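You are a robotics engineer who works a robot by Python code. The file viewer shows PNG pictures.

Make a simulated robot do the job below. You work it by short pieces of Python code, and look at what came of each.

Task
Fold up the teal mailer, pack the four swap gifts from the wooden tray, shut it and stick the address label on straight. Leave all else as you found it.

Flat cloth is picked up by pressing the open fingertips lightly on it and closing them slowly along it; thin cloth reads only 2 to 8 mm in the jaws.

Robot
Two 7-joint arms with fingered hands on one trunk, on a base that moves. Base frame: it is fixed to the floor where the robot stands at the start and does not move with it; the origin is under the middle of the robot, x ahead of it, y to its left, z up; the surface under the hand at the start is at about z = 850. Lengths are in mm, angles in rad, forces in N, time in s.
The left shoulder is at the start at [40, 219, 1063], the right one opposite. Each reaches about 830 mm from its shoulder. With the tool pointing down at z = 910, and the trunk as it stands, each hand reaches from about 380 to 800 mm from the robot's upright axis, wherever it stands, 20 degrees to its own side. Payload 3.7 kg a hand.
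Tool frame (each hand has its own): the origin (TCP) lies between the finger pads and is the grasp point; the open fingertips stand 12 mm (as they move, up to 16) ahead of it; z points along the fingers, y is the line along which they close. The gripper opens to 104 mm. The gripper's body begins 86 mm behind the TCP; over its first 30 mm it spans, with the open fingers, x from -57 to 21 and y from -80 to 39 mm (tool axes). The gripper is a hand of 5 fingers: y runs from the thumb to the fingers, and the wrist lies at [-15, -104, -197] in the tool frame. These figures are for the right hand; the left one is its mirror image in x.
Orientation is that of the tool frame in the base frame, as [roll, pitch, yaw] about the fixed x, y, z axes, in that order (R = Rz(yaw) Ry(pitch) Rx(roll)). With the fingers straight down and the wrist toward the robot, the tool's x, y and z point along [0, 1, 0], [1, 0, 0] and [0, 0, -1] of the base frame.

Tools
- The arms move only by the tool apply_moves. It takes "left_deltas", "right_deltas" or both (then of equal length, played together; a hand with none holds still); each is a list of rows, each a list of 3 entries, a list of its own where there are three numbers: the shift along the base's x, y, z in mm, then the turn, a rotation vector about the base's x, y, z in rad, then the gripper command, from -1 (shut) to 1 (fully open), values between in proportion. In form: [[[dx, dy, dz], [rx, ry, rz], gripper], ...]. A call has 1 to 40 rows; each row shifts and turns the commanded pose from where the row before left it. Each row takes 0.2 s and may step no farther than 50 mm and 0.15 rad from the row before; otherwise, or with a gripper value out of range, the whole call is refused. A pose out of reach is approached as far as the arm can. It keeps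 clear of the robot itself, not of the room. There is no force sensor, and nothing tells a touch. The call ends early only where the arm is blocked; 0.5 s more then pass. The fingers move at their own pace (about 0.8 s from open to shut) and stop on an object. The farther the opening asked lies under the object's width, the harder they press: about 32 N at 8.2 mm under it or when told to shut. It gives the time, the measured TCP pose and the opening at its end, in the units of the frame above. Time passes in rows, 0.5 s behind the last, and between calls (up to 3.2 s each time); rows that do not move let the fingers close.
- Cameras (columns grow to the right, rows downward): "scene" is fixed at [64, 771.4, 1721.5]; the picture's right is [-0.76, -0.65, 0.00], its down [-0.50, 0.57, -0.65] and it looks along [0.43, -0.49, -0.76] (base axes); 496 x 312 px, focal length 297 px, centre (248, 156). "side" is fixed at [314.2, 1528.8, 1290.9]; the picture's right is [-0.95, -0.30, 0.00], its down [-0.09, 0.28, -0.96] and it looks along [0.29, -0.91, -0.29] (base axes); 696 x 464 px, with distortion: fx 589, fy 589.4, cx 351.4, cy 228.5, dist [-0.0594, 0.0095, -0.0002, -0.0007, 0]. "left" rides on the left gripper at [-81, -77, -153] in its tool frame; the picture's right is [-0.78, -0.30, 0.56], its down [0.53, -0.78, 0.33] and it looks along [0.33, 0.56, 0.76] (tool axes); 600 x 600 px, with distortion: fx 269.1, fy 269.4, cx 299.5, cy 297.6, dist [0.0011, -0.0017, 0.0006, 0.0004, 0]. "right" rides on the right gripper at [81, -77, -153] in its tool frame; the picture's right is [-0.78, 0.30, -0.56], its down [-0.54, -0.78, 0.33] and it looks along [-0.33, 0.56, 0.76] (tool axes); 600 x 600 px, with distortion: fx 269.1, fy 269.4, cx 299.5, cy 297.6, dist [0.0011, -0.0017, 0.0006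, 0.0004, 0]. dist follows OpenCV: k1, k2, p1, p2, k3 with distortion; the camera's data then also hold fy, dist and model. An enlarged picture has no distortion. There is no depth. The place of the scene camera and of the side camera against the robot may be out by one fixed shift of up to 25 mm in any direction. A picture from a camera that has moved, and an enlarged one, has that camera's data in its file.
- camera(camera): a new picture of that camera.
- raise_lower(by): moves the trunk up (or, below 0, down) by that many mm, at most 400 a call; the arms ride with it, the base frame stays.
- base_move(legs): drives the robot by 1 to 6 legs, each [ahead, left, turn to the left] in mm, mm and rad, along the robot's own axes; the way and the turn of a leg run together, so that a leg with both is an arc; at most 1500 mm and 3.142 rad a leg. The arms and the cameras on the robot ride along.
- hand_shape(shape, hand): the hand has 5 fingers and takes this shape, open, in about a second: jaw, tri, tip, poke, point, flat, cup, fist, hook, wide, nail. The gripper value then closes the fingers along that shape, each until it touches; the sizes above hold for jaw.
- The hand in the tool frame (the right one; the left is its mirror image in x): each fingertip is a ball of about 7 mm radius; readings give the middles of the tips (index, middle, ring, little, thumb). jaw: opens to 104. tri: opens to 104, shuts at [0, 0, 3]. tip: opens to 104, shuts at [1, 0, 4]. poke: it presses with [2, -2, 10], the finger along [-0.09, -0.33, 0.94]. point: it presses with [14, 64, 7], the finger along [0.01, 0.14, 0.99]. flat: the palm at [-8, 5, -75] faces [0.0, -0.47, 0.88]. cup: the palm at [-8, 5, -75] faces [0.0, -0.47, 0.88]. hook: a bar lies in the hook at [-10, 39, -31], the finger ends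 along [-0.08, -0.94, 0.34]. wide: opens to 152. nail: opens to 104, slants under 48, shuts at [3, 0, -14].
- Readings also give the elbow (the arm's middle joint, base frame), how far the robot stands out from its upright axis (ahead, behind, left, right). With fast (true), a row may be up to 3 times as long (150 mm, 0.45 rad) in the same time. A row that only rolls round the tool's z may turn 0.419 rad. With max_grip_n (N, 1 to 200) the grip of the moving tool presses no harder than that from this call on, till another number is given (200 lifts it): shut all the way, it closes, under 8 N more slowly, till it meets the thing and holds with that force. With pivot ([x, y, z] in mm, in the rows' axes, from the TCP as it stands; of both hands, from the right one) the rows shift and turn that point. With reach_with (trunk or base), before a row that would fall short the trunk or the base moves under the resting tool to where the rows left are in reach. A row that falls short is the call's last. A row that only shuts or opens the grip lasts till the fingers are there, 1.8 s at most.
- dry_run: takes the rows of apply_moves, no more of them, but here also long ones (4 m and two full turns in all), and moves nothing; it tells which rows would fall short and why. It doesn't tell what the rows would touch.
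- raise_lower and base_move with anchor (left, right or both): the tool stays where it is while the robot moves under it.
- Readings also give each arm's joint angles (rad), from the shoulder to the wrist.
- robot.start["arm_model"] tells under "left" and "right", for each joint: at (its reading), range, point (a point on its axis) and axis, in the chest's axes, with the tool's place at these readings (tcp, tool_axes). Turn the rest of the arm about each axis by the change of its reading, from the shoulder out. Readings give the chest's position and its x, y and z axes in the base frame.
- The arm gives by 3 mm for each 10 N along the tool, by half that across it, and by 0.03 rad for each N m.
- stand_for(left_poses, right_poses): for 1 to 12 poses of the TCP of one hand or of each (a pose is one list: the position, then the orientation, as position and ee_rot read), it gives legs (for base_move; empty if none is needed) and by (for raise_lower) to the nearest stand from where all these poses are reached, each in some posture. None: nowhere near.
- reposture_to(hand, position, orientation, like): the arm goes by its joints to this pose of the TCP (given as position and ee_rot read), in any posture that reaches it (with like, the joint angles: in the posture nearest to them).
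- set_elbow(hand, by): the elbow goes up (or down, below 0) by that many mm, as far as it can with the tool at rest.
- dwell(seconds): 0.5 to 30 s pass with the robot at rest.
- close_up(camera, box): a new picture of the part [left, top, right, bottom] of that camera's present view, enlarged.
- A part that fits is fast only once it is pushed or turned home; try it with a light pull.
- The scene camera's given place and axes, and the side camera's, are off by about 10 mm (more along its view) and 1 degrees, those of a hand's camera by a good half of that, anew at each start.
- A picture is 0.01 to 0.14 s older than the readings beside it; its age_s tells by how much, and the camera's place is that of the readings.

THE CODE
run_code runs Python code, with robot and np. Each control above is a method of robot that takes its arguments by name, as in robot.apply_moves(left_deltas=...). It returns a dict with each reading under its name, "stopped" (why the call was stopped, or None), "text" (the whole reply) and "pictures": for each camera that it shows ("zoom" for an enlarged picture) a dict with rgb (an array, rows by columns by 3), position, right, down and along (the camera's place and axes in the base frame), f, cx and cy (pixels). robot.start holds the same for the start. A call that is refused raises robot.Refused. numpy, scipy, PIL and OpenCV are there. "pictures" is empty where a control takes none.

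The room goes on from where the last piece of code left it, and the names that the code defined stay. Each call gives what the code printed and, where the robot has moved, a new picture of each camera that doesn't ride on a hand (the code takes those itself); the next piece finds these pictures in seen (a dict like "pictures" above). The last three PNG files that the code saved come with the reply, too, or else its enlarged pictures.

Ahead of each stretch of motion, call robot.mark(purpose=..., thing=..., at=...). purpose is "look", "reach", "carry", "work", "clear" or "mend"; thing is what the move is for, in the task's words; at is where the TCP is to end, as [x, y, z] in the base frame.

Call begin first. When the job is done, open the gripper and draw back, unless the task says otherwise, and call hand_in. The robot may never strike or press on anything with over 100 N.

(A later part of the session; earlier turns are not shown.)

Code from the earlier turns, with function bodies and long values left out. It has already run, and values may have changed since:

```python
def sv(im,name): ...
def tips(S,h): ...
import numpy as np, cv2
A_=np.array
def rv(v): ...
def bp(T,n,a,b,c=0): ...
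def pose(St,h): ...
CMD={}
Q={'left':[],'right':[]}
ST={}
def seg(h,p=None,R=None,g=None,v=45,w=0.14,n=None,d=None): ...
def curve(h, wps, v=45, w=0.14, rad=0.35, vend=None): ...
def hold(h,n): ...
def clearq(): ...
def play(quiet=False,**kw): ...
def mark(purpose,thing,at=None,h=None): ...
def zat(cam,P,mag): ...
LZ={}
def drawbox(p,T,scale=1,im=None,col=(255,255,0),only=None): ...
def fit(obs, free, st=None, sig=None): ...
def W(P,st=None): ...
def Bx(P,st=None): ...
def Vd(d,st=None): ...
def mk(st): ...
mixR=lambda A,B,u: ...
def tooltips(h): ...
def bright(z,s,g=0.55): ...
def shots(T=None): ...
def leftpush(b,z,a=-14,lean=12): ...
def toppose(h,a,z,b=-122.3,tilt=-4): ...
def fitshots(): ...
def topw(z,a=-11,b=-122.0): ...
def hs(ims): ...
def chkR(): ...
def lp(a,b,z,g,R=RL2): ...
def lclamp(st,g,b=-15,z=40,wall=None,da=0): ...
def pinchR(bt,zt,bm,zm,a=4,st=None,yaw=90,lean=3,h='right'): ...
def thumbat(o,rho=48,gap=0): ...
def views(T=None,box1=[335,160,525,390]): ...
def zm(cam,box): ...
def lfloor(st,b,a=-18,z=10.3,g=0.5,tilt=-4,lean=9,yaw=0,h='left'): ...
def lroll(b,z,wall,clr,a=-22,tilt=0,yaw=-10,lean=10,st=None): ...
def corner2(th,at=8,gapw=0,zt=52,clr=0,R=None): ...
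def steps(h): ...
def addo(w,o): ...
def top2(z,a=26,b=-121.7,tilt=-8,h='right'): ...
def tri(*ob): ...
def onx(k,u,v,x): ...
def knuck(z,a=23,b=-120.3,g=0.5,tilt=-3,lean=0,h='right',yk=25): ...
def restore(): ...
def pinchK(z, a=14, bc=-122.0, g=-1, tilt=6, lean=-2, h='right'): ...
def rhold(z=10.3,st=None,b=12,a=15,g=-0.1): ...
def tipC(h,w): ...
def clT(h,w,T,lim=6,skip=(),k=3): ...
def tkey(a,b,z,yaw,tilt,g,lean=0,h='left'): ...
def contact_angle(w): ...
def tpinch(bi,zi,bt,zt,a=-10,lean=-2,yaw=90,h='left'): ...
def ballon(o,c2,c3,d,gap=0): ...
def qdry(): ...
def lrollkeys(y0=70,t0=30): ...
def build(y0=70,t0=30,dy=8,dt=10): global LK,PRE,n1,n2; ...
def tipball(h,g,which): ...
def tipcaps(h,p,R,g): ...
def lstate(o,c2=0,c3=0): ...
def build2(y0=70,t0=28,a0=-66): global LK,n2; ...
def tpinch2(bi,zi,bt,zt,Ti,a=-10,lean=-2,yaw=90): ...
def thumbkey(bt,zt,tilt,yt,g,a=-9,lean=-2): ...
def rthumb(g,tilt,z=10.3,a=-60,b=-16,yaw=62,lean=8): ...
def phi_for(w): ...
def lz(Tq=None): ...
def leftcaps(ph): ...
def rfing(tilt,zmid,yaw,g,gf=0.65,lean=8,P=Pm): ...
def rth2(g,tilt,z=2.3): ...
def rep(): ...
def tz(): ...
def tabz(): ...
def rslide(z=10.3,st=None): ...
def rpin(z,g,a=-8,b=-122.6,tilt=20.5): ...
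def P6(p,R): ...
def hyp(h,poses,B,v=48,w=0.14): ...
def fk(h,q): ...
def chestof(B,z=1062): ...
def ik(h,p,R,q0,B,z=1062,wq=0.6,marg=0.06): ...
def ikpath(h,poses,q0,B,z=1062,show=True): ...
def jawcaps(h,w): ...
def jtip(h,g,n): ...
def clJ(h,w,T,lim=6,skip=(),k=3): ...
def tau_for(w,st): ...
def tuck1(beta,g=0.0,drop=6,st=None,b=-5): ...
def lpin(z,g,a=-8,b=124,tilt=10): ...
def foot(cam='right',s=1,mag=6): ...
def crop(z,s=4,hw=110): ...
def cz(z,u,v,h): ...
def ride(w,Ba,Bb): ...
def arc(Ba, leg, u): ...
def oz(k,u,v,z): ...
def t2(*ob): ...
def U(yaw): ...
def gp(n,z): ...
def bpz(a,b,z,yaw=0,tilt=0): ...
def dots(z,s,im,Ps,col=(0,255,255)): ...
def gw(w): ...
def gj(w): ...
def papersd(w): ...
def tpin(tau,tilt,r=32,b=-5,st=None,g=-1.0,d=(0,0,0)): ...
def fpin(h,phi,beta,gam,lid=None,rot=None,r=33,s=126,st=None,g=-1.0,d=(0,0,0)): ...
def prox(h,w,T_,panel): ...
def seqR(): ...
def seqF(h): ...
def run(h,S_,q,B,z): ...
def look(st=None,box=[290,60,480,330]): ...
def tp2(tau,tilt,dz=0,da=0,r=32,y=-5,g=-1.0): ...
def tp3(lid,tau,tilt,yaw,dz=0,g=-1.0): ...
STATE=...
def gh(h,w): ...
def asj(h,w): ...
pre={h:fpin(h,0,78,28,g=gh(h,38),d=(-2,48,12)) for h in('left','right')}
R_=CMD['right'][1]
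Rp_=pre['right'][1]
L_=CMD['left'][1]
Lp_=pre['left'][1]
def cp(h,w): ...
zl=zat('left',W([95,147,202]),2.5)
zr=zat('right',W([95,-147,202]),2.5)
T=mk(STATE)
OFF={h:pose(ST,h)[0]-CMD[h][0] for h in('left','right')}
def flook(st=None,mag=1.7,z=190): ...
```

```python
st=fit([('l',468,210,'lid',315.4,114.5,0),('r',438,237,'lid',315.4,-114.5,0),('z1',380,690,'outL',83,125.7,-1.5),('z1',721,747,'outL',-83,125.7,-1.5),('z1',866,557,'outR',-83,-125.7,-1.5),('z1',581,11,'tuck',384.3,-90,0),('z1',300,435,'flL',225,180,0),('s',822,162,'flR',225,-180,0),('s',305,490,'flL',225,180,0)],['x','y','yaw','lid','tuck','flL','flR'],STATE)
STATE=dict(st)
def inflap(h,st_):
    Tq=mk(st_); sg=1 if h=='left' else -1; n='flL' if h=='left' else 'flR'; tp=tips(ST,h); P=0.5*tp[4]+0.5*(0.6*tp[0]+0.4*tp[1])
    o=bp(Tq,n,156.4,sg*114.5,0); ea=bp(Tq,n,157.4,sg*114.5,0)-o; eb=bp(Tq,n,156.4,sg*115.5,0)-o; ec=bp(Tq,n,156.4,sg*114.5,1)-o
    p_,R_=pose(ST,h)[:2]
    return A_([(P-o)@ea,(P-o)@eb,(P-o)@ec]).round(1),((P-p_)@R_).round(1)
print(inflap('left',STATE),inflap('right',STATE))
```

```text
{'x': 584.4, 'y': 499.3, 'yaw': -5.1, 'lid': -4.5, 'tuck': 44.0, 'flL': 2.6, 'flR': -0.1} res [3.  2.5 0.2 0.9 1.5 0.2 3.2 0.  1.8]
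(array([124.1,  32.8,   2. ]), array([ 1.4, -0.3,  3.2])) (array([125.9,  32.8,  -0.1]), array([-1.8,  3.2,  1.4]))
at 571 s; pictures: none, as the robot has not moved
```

```python
STATE['flL']=STATE['flR']=0
D0={h:CMD[h][0]-fpin(h,1,78,28)[0] for h in('left','right')}; print(D0)
def fq(h,phi,beta,gam=28,lid=None,rot=None,d=(0,0,0),g=-1.0):
    w=fpin(h,phi,beta,gam,lid=lid,rot=rot,d=d,g=g); return w[0]+D0[h],w[1],w[2]
clearq()
for phi,beta,dz in ((2,71,-1),(4,64,-1.5),(9,57,-2),(15,50,-2),(21,43,-2)):
    for h in('left','right'): Q[h].append(fq(h,phi,beta,d=(0,0,dz)))
print(steps('right'),steps('left'),qdry()); play()
print(ST['left_fingertips']); print(ST['right_fingertips'])
flook(dict(STATE,flL=21,flR=21))
```

```text
{'left': array([-2.51,  2.52,  0.48]), 'right': array([-2.4 ,  3.13,  0.58])}
(np.float64(3.748565987115364), np.float64(0.1295931997012009)) (np.float64(3.7485659871154113), np.float64(0.12217304763960317)) every row is in reach
l at [ 683.3  635.  1052.7] off [-1.2 -5.4  0.5] [ 0.3 -0.5 -0.7] w 0.0 q [ 1.84  0.8  -1.74  1.7   0.71 -0.83  2.45] elb [285.9, 922.4, 1128.7]
r at [ 660.2  349.  1054.8] off [1.5 1.1 2.5] [-0.1 -0.7  0.5] w 7.1 q [ 1.5   0.69 -1.27  1.79  0.51 -1.26  2.4 ] elb [296.7, 80.2, 1055.9]
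t 572.5 stopped None chest [10.9, 493.0, 1068.4]
[[-11.0, 4.1, 3.8], [11.9, 4.5, 2.8], [26.8, 6.6, -0.6], [41.9, 5.8, -12.6], [-2.0, -8.0, 3.4]]
[[1.7, 8.3, 2.8], [-11.4, 8.7, 1.3], [-28.2, 10.1, 0.5], [-42.7, 13.4, -11.8], [-0.3, -4.6, -0.3]]
at 572 s; pictures: scene, side, b.png, c.png, a.png
```

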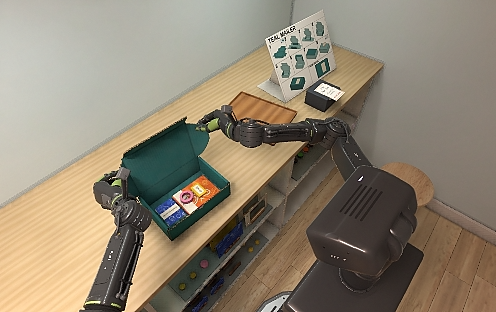

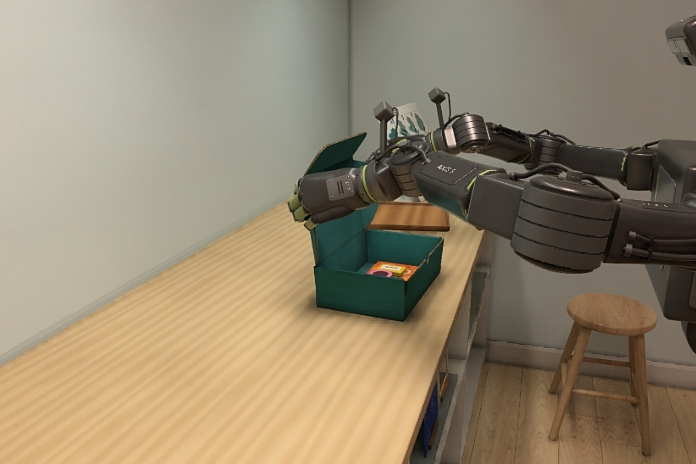

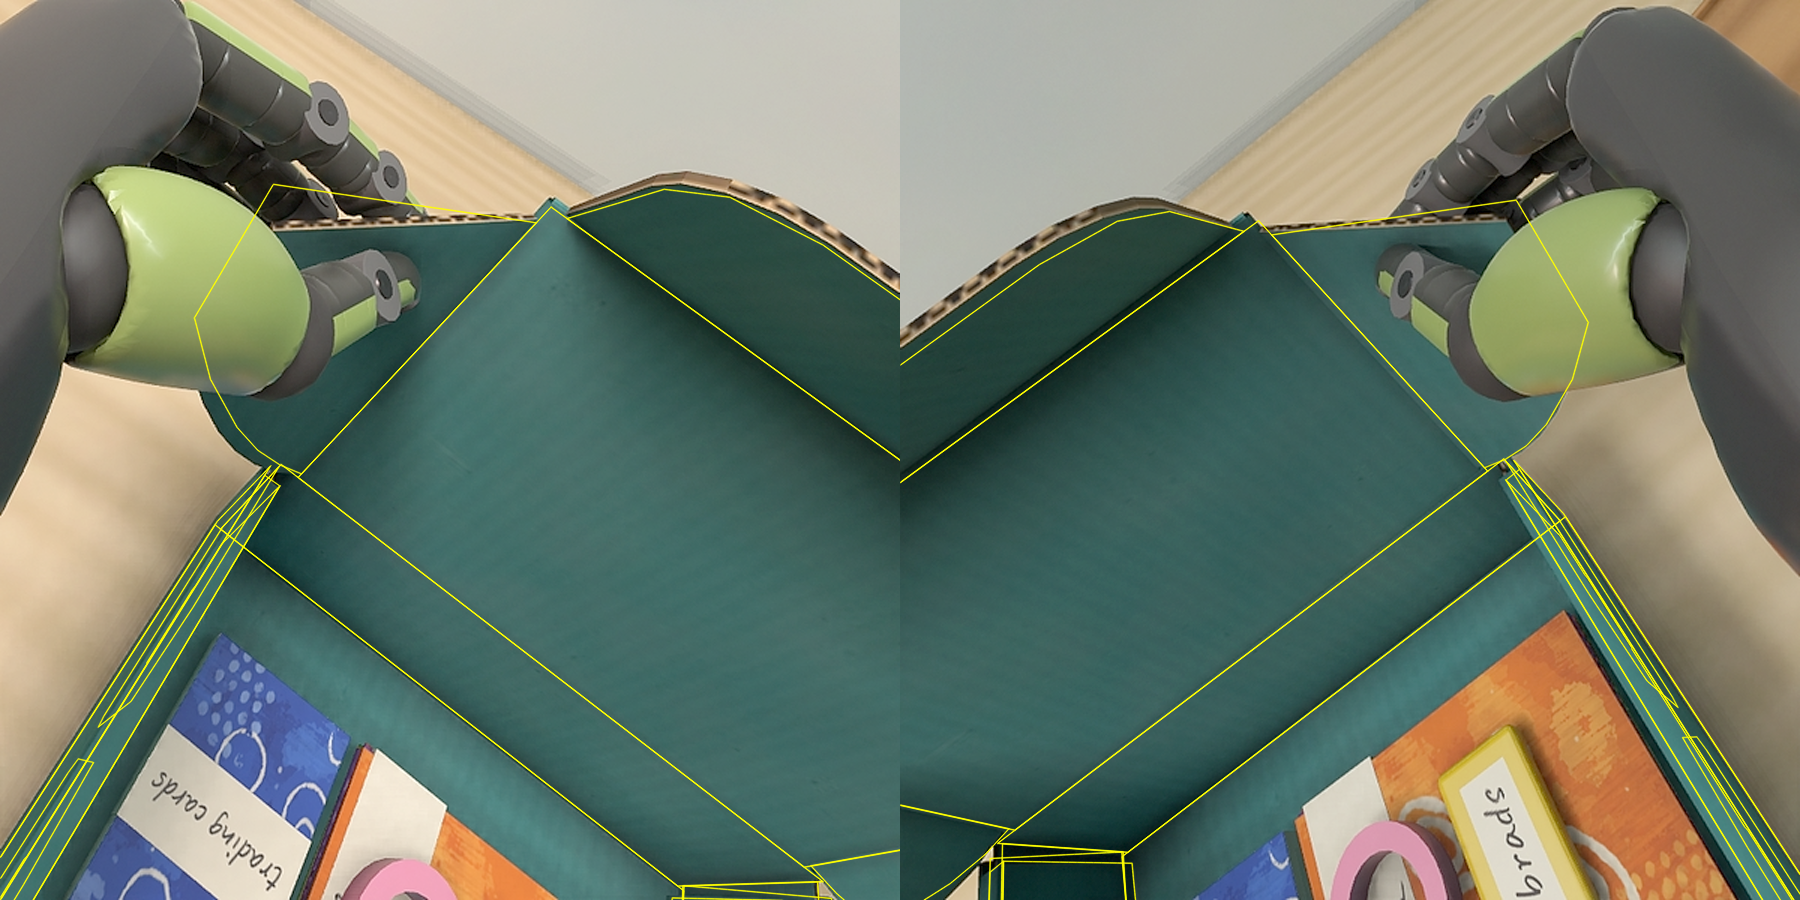

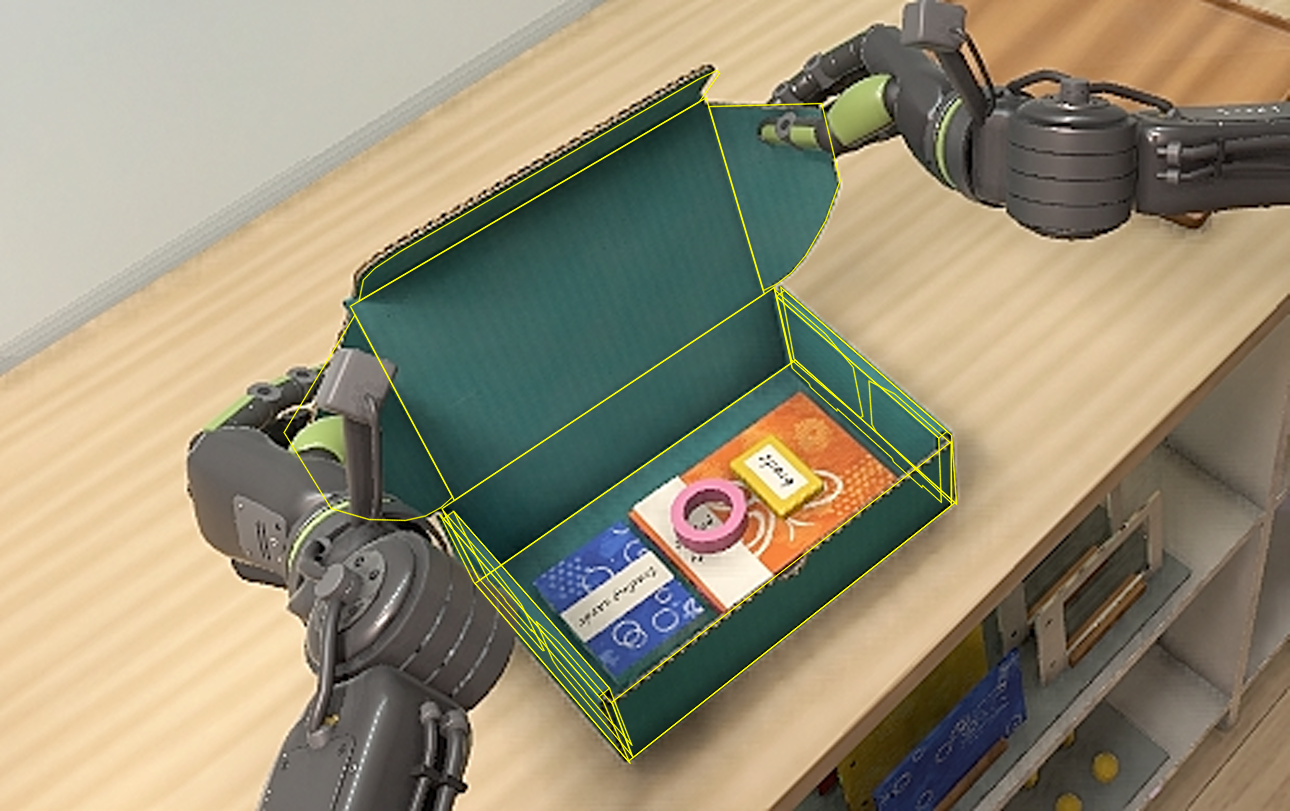

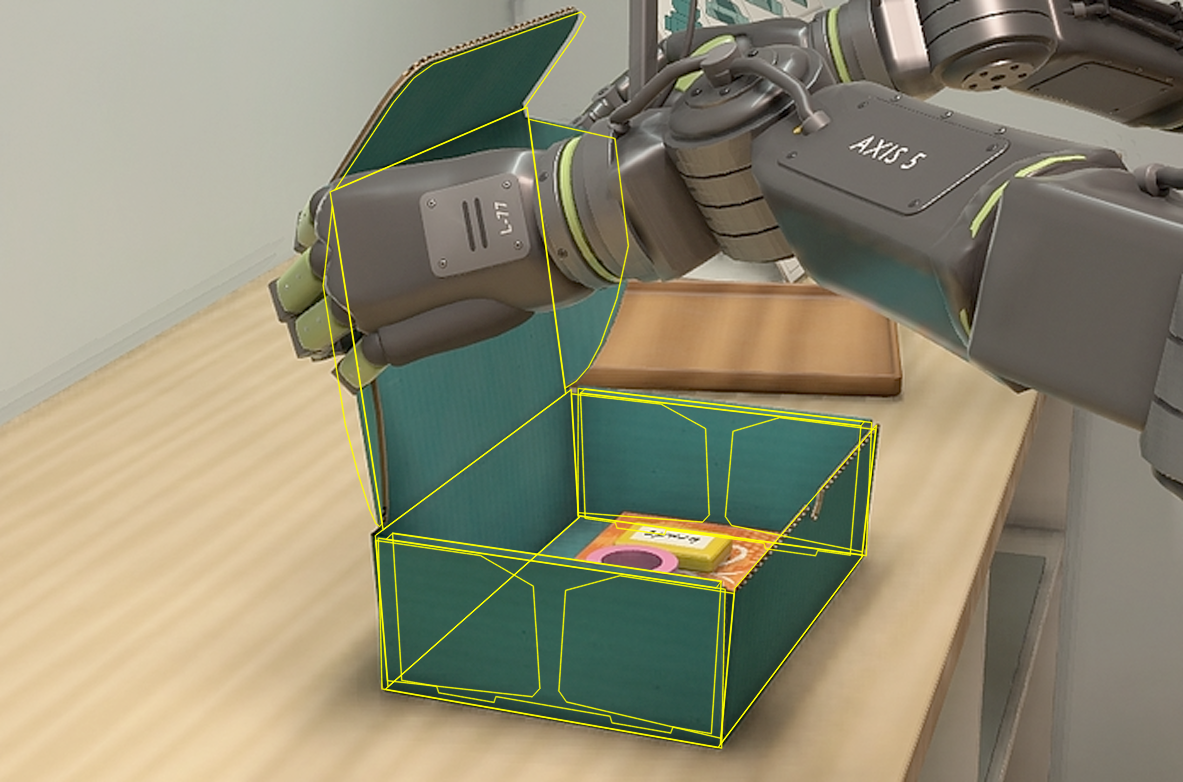

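```python
FOLD=((33,37,-2),(41,31,-2),(50,26,-2),(60,23,-2),(71,22,-2),(82,22,-2),(93,22,-2))
LOW=((3,4,-5),(10,9,-6),(17,14,-6),(24,18,-5),(31,21,-4),(38,23,-3),(44,24,-2),(49,24,-2))
clearq()
for phi,beta,dz in FOLD:
    for h in('left','right'): Q[h].append(fq(h,phi,beta,d=(0,0,dz)))
print(steps('right'),steps('left'),qdry())
for lid,rot,dz in LOW:
    for h in('left','right'): Q[h].append(fq(h,93,22,lid=lid,rot=rot,d=(0,0,dz)))
print(steps('right'),steps('left'),qdry())
```

```text
(np.float64(7.153412857867562), np.float64(0.10471975511965986)) (np.float64(7.1534128578677105), np.float64(0.10471975511965985)) every row is in reach
(np.float64(18.05562935833408), np.float64(0.10471975511965986)) (np.float64(18.05562935833409), np.float64(0.10471975511965985)) every row is in reach
at 572 s; pictures: scene, side
```

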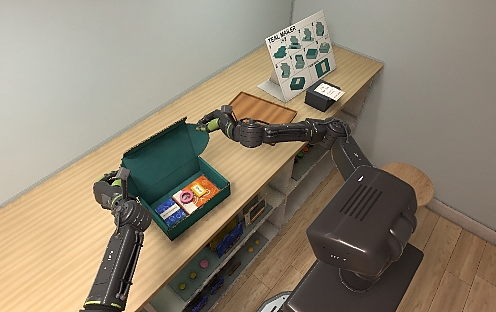

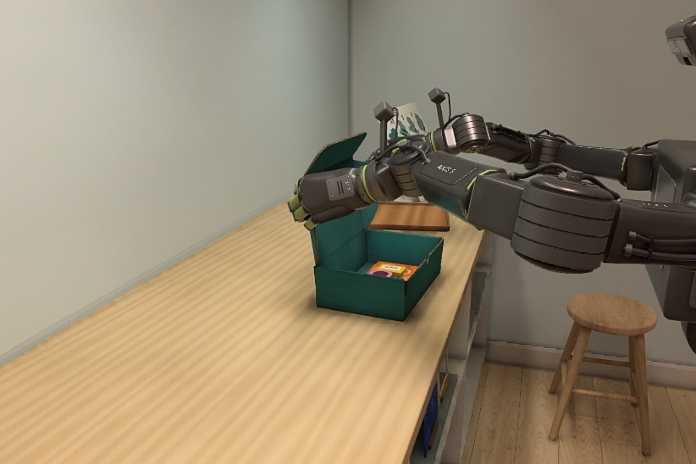

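```python
clearq()
for phi,beta,dz in FOLD:
    for h in('left','right'): Q[h].append(fq(h,phi,beta,d=(0,0,dz)))
play(); print(ST['left_fingertips']); print(ST['right_fingertips']); print(Bx(tips(ST,'left')).round(1).tolist()); print(Bx(tips(ST,'right')).round(1).tolist())
flook(dict(STATE,flL=88,flR=88))
```

```text
l at [ 662.1  612.6 1055.6] off [1.9 3.5 0.5] [-0.  -0.3  1. ] w 0.0 q [ 1.82  0.59 -1.67  1.77  0.59 -1.46  2.79] elb [326.7, 864.8, 1129.6]
r at [ 643.1  377.  1055.8] off [ 2.9 -6.   0.6] [-0.2 -0.4 -1.1] w 7.0 q [ 1.57  0.41 -1.34  1.72  0.37 -1.8   2.67] elb [341.3, 158.1, 1066.1]
t 574.4 stopped None chest [11.2, 493.6, 1064.1]
[[-6.5, 6.8, 4.2], [11.9, 4.5, 2.8], [27.0, 4.4, -0.6], [42.6, 2.1, -12.7], [-0.7, -6.6, 2.1]]
[[5.6, 9.7, 2.9], [-11.4, 8.7, 1.3], [-27.2, 8.4, -0.2], [-42.4, 7.3, -12.7], [2.5, -2.7, -0.4]]
[[76.1, 123.7, 209.9], [66.2, 125.0, 194.3], [56.8, 128.6, 182.5], [39.2, 132.9, 174.3], [67.1, 112.8, 205.7]]
[[77.5, -123.8, 210.0], [68.5, -126.3, 195.7], [60.3, -129.2, 182.4], [43.0, -134.7, 174.7], [69.0, -113.8, 208.7]]
at 575 s; pictures: scene, side, b.png, c.png, a.png
```

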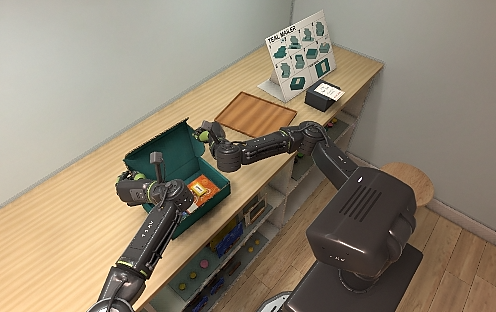

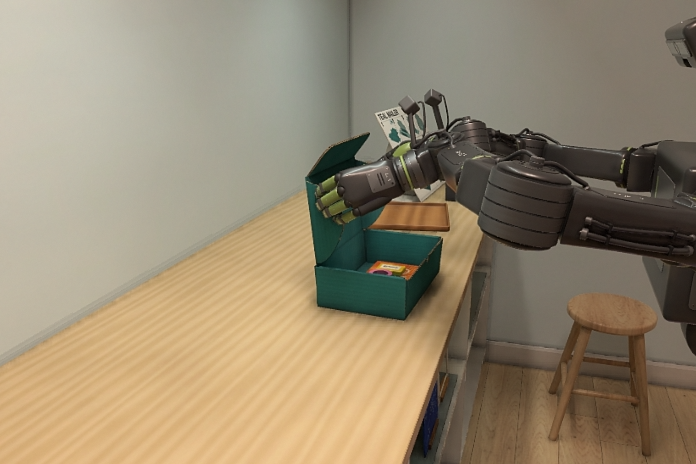

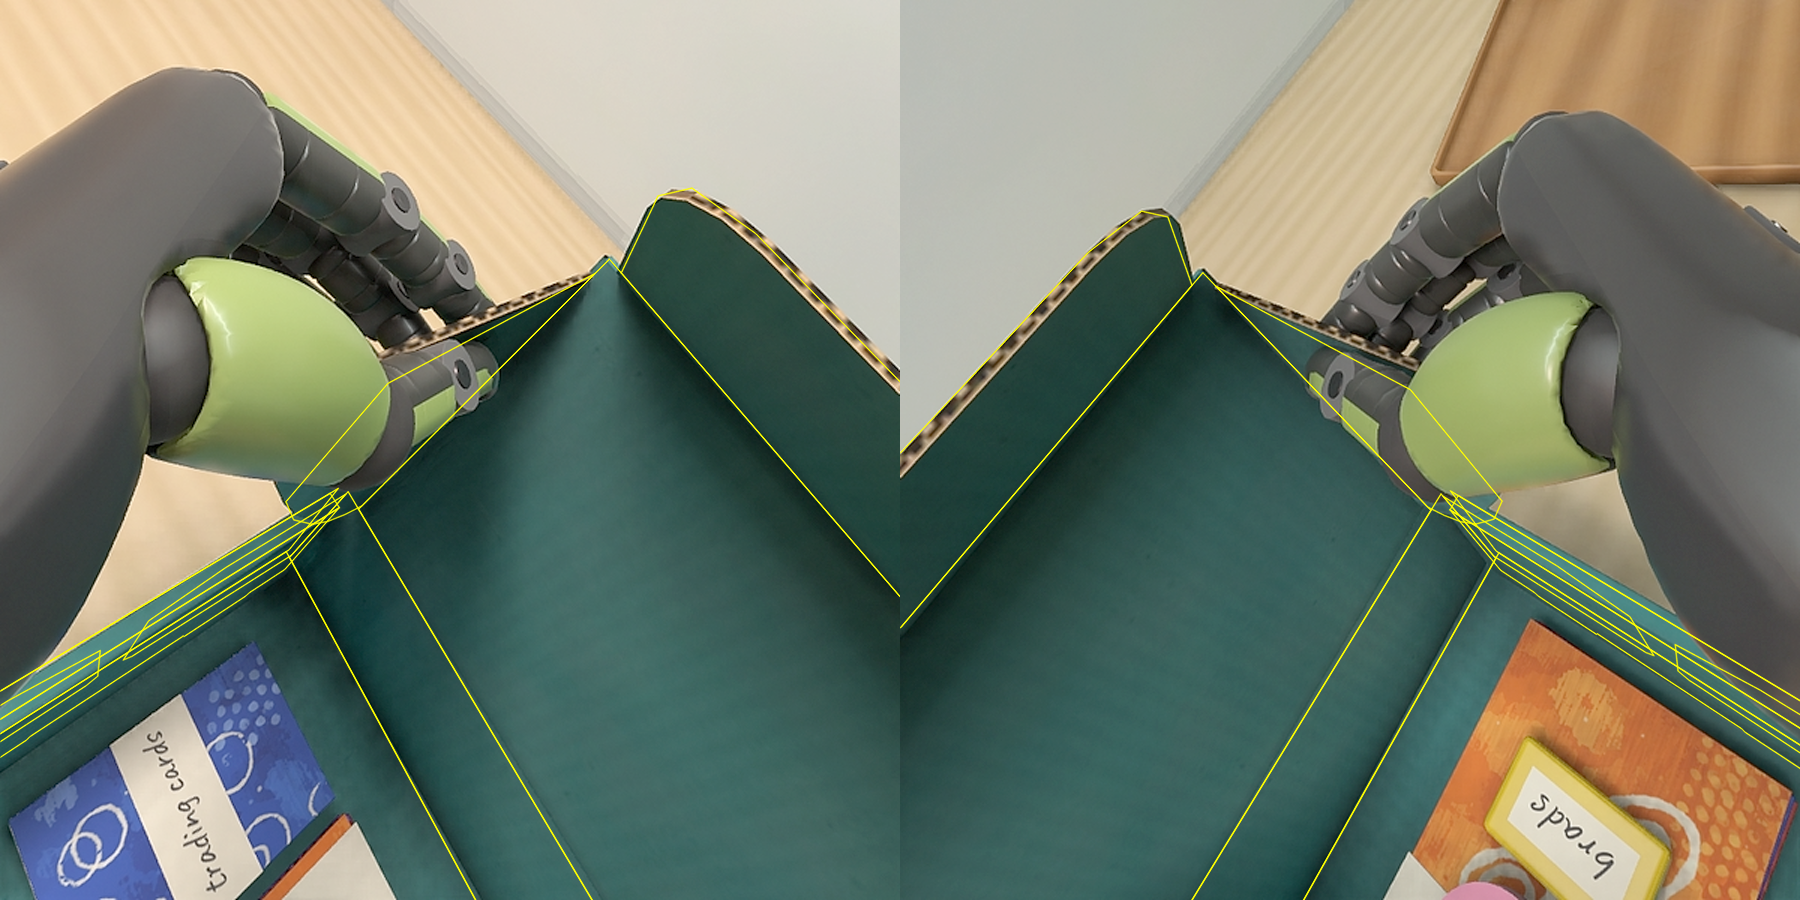

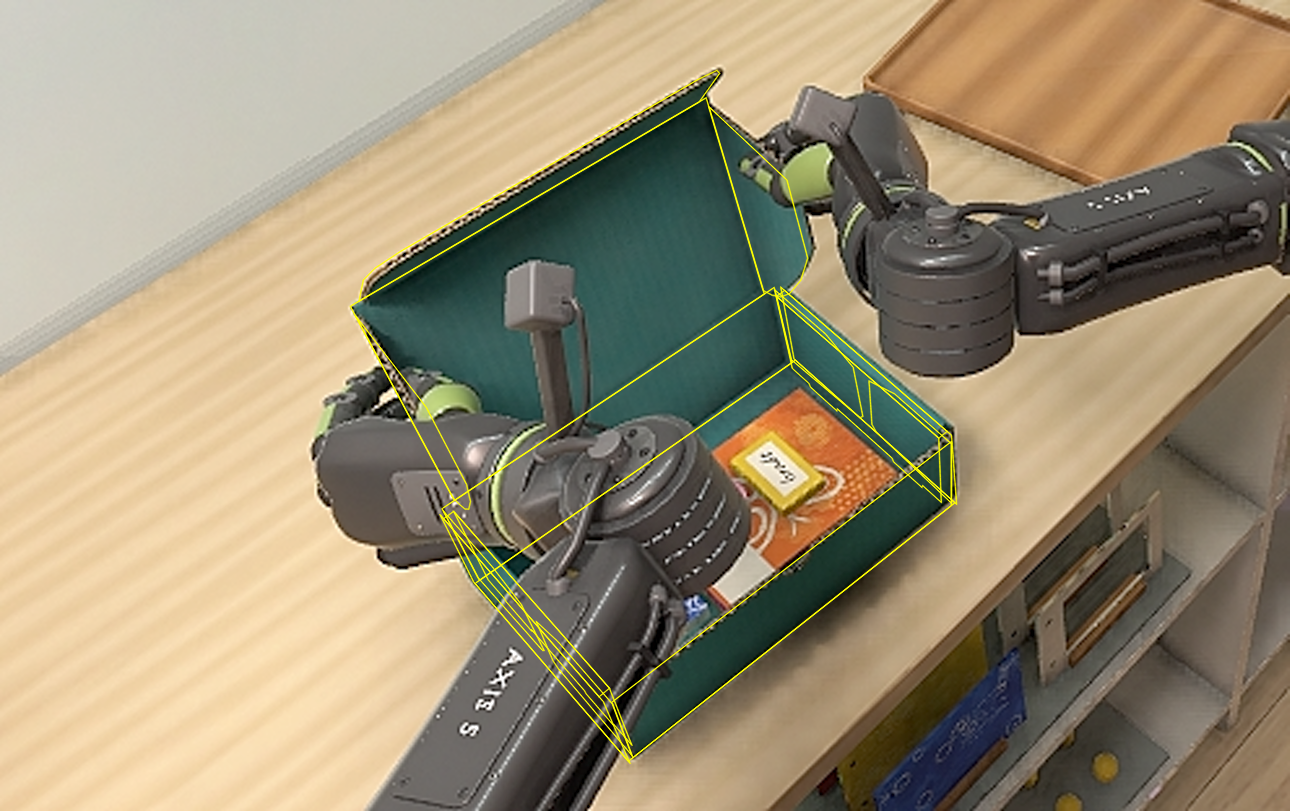

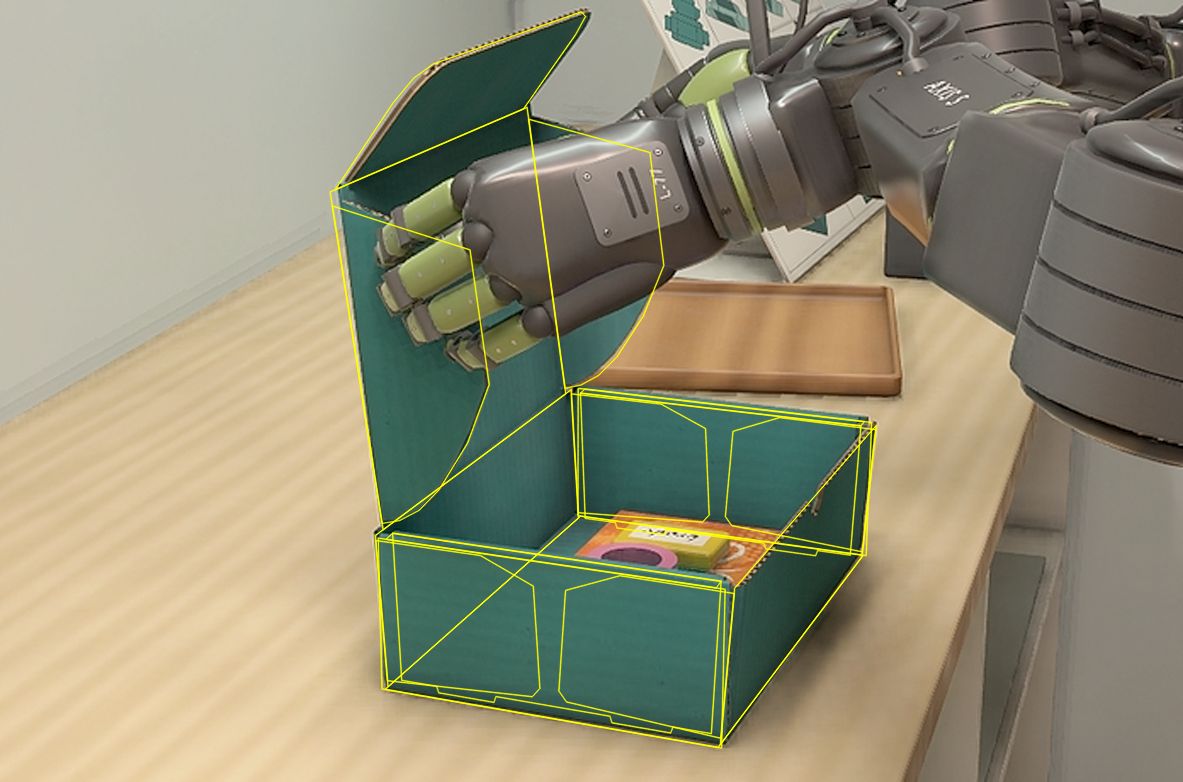

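```python
clearq()
for phi,beta,dz in ((99,20.5,-3),(104.5,19,-4)):
    for h in('left','right'): Q[h].append(fq(h,phi,beta,d=(0,0,dz)))
print(steps('right'),steps('left'),qdry()); play()
print(Bx(tips(ST,'left')).round(1).tolist()); print(Bx(tips(ST,'right')).round(1).tolist())
flook(dict(STATE,flL=93,flR=93))
```

```text
(np.float64(3.669218964745335), np.float64(0.026179938779914997)) (np.float64(3.6692189647452884), np.float64(0.026179938779914983)) every row is in reach
l at [ 660.2  608.6 1054.5] off [-0.3  6.2  1.5] [-0.  -0.5  1.2] w 0.0 q [ 1.75  0.54 -1.59  1.75  0.54 -1.55  2.78] elb [333.2, 850.5, 1115.8]
r at [ 642.8  383.1 1054.8] off [ 1.  -6.5  1.7] [-0.3 -0.2 -1.1] w 7.6 q [ 1.57  0.35 -1.35  1.68  0.36 -1.85  2.7 ] elb [346.0, 174.6, 1068.9]
t 575.6 stopped None chest [11.1, 492.8, 1065.3]
[[74.3, 120.0, 208.8], [64.4, 120.8, 193.2], [53.4, 123.3, 181.9], [36.7, 127.4, 173.7], [65.9, 108.6, 204.6]]
[[77.4, -118.7, 208.3], [67.1, -120.2, 194.7], [57.4, -120.5, 182.3], [41.1, -127.2, 173.8], [68.9, -107.6, 208.2]]
at 576 s; pictures: scene, side, b.png, c.png, a.png
```

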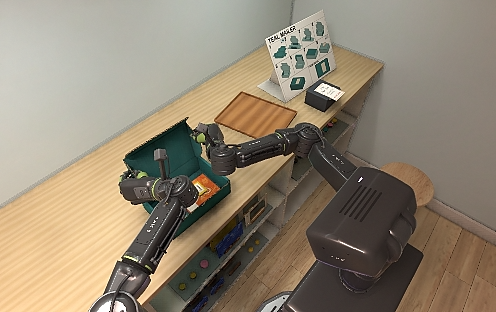

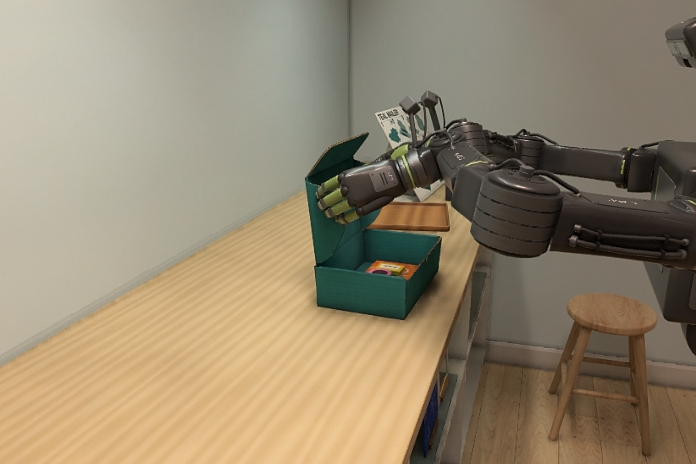

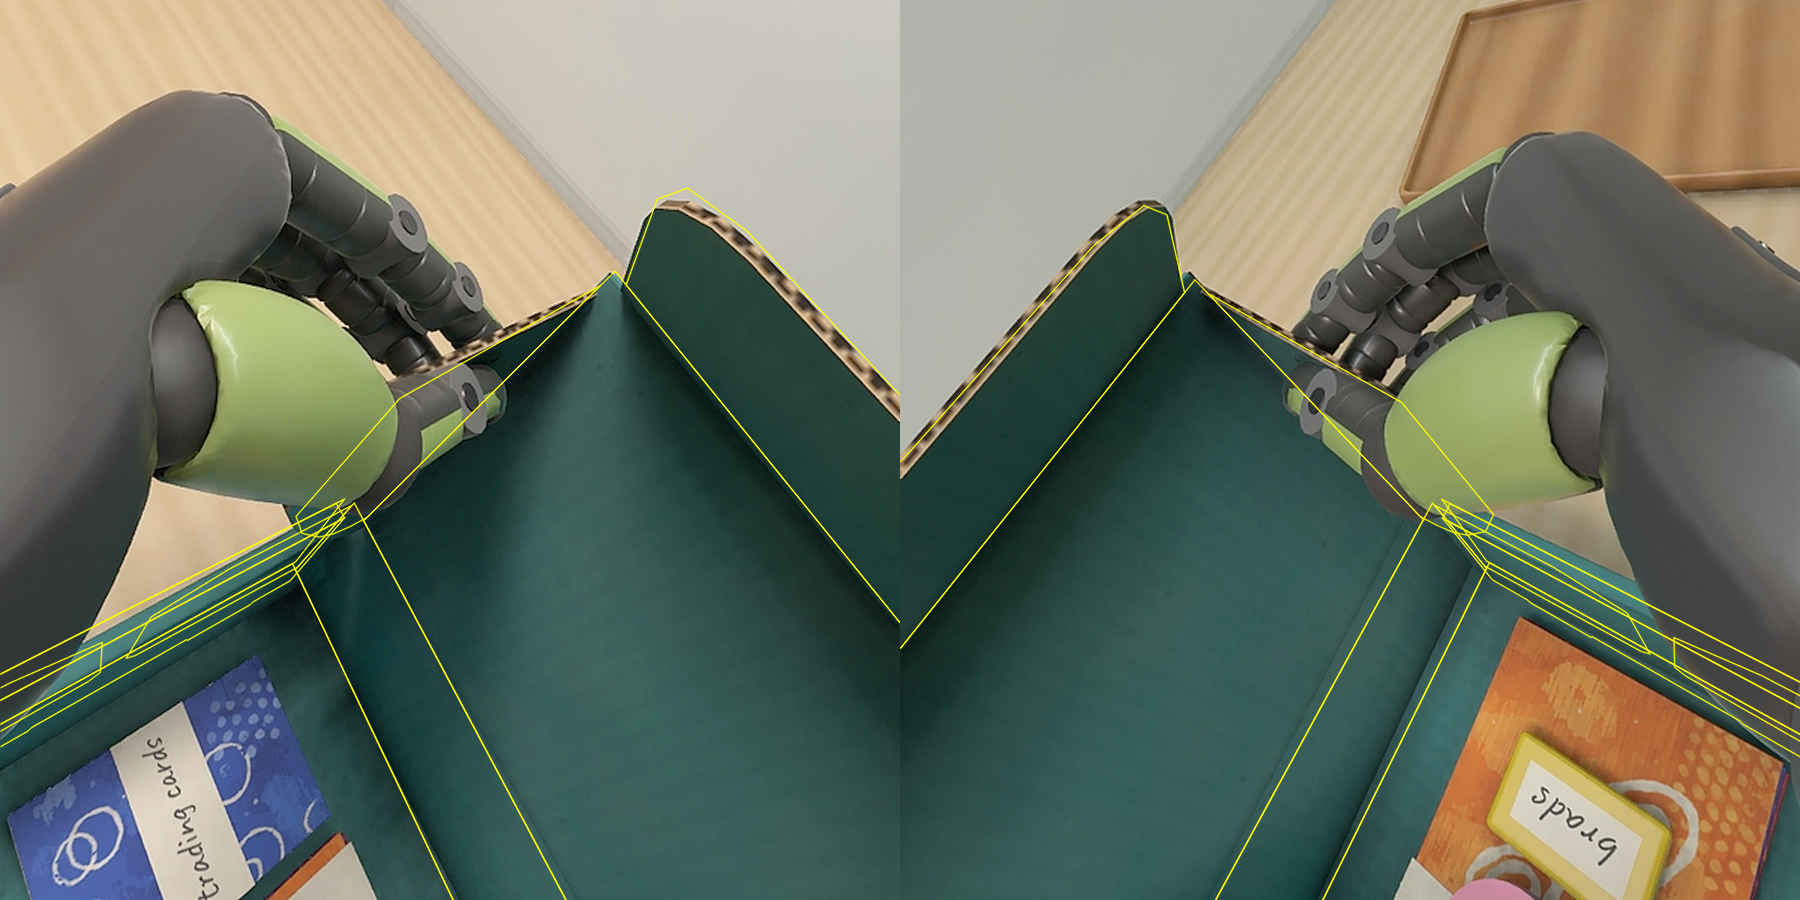

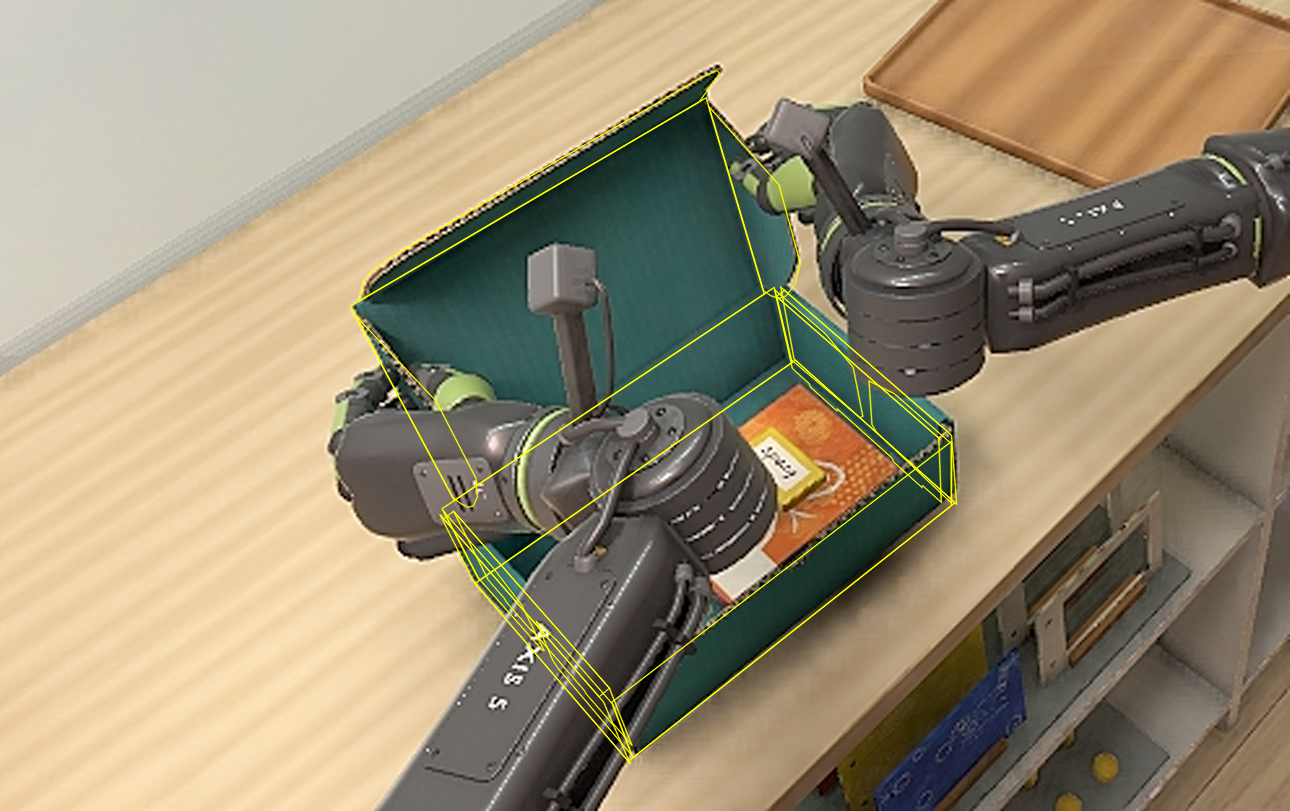

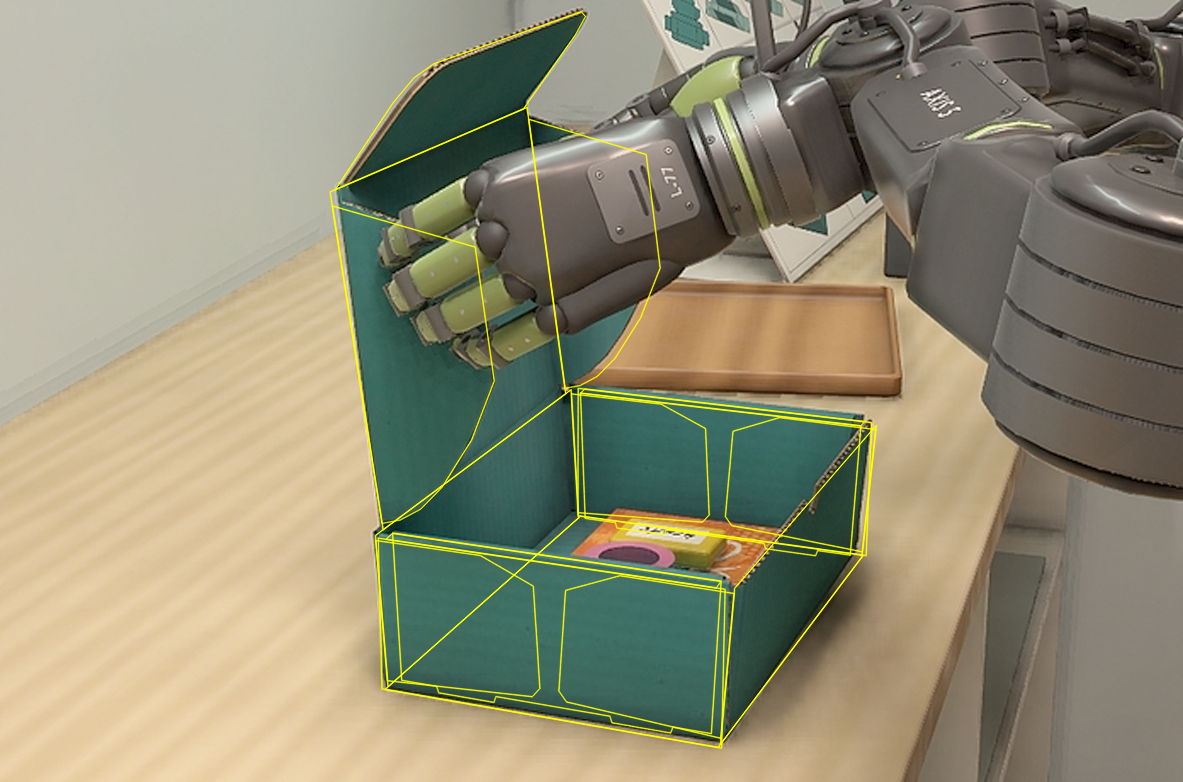

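```python
st=fit([('l',612,273,'lid',315.4,114.5,0),('r',288,274,'lid',315.4,-114.5,0),('z1',383,689,'outL',83,125.7,-1.5),('z1',721,743,'outL',-83,125.7,-1.5),('z1',861,553,'outR',-83,-125.7,-1.5),('z1',584,10,'tuck',384.3,-90,0),('z1',376,533,'back',156.4,122.6,0),('z1',335,190,'lid',315.4,114.5,0),('z1',871,422,'front',-156.4,-122.6,0),('z1',733,587,'front',-156.4,122.6,0),('s',949,421,'front',-156.4,-122.6,0),('s',632,756,'outL',-83,125.7,-1.5)],['x','y','z','yaw','pitch','roll','back','lid','tuck'],STATE,sig={'z':5,'pitch':5,'roll':5})
STATE.update({k:st[k] for k in('x','y','yaw','lid','tuck','back')}); STATE.update(flL=93,flR=93)
PIV={h:pose(ST,h)[0]+pose(ST,h)[1]@A_([0,1,2.5]) for h in('left','right')}; C0={h:CMD[h] for h in('left','right')}
Hh=bp(mk(STATE),'back',156.4,0,0); print(Bx(Hh).round(1),[Bx(PIV[h]).round(1) for h in PIV])
def low(h,th,rot,dz,db=0):
    Rl=rv(Vd([0,-np.radians(th),0])); Rh_=rv(Vd([0,-np.radians(rot),0])); sg=1 if h=='left' else -1
    Pn=Hh+Rl@(PIV[h]-Hh); offv=C0[h][0]-pose0[h][0]
    return Pn+Rh_@(pose0[h][0]-PIV[h])+offv+Vd([0,-sg*db,dz]),Rh_@C0[h][1],-1.0
pose0={h:pose(ST,h) for h in PIV}
clearq()
for th,rot,dz in ((1,1,-3.5),(5,6,-5.5),(11,12,-6),(17,17,-6),(23,21,-5.5)):
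    for h in PIV: Q[h].append(low(h,th,rot,dz))
print(steps('right'),steps('left'),qdry())
```

```text
{'x': 587.1, 'y': 495.4, 'z': 851.4, 'yaw': -4.2, 'pitch': -0.2, 'roll': -0.3, 'back': 86.9, 'lid': -4.1, 'tuck': 44.8} res [0.1 0.8 1.6 1.  2.6 0.4 0.3 0.3 1.4 1.1 6.7 1.3]
[85.4  0.  76.4] [array([ 67. , 118.5, 203.8]), array([  66.3, -108.2,  204.1])]
(np.float64(13.835040147404198), np.float64(0.10471975511965981)) (np.float64(13.790538656610265), np.float64(0.10471975511965977)) every row is in reach
at 576 s; pictures: scene, side
```

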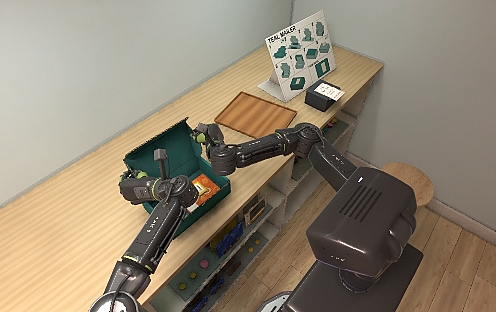

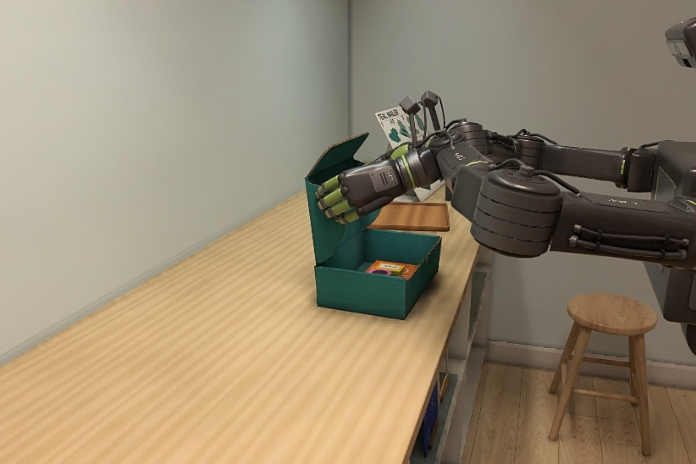

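```python
mark('work','mailer lid',at=low('right',50,26,-3)[0].tolist()); play()
print(Bx(tips(ST,'left')).round(1).tolist()); print(Bx(tips(ST,'right')).round(1).tolist())
def flook(st=None,mag=1.7,z=150,a=40):
    T_=mk(STATE if st is None else st); zl=zat('left',W([a,100,z]),mag); zr=zat('right',W([a,-100,z]),mag); LZ['l']=(zl,1.5); LZ['r']=(zr,1.5)
    sv(hs([drawbox(zl,T_,1.5,bright(zl,1.5,0.6)),drawbox(zr,T_,1.5,bright(zr,1.5,0.6))]),'b.png')
    zs=zm('scene',[95,105,255,250]); LZ['s']=(zs,2.6); sv(drawbox(zs,T_,2.6,bright(zs,2.6,0.8)),'c.png')
    z1=zm('side',[260,130,480,330]); LZ['z1']=(z1,1.7); sv(drawbox(z1,T_,1.7,bright(z1,1.7,0.7)),'a.png')
flook(dict(STATE,lid=STATE['lid']+23))
```

```text
l at [ 612.1  610.2 1035. ] off [0.  4.2 5.8] [-0.1 -1.   1.3] w 0.0 q [ 1.38  0.61 -1.46  2.02 -0.13 -1.7   2.9 ] elb [321.8, 873.3, 1014.9]
r at [ 594.1  386.3 1030.8] off [ 0.8 -6.9  1.8] [ 0.3 -0.2 -1.2] w 6.6 q [ 1.32  0.4  -1.41  1.93 -0.2  -1.94  2.84] elb [331.4, 162.0, 995.6]
t 577.1 stopped None chest [9.9, 491.3, 1065.8]
[[23.0, 120.6, 192.2], [19.5, 121.7, 174.0], [13.4, 124.4, 159.5], [0.9, 128.8, 145.8], [16.6, 109.4, 185.1]]
[[23.3, -116.3, 192.0], [18.7, -118.1, 170.8], [12.7, -117.1, 155.7], [0.7, -124.4, 142.0], [14.4, -104.7, 186.1]]
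at 577 s; pictures: scene, side, b.png, c.png, a.png
```

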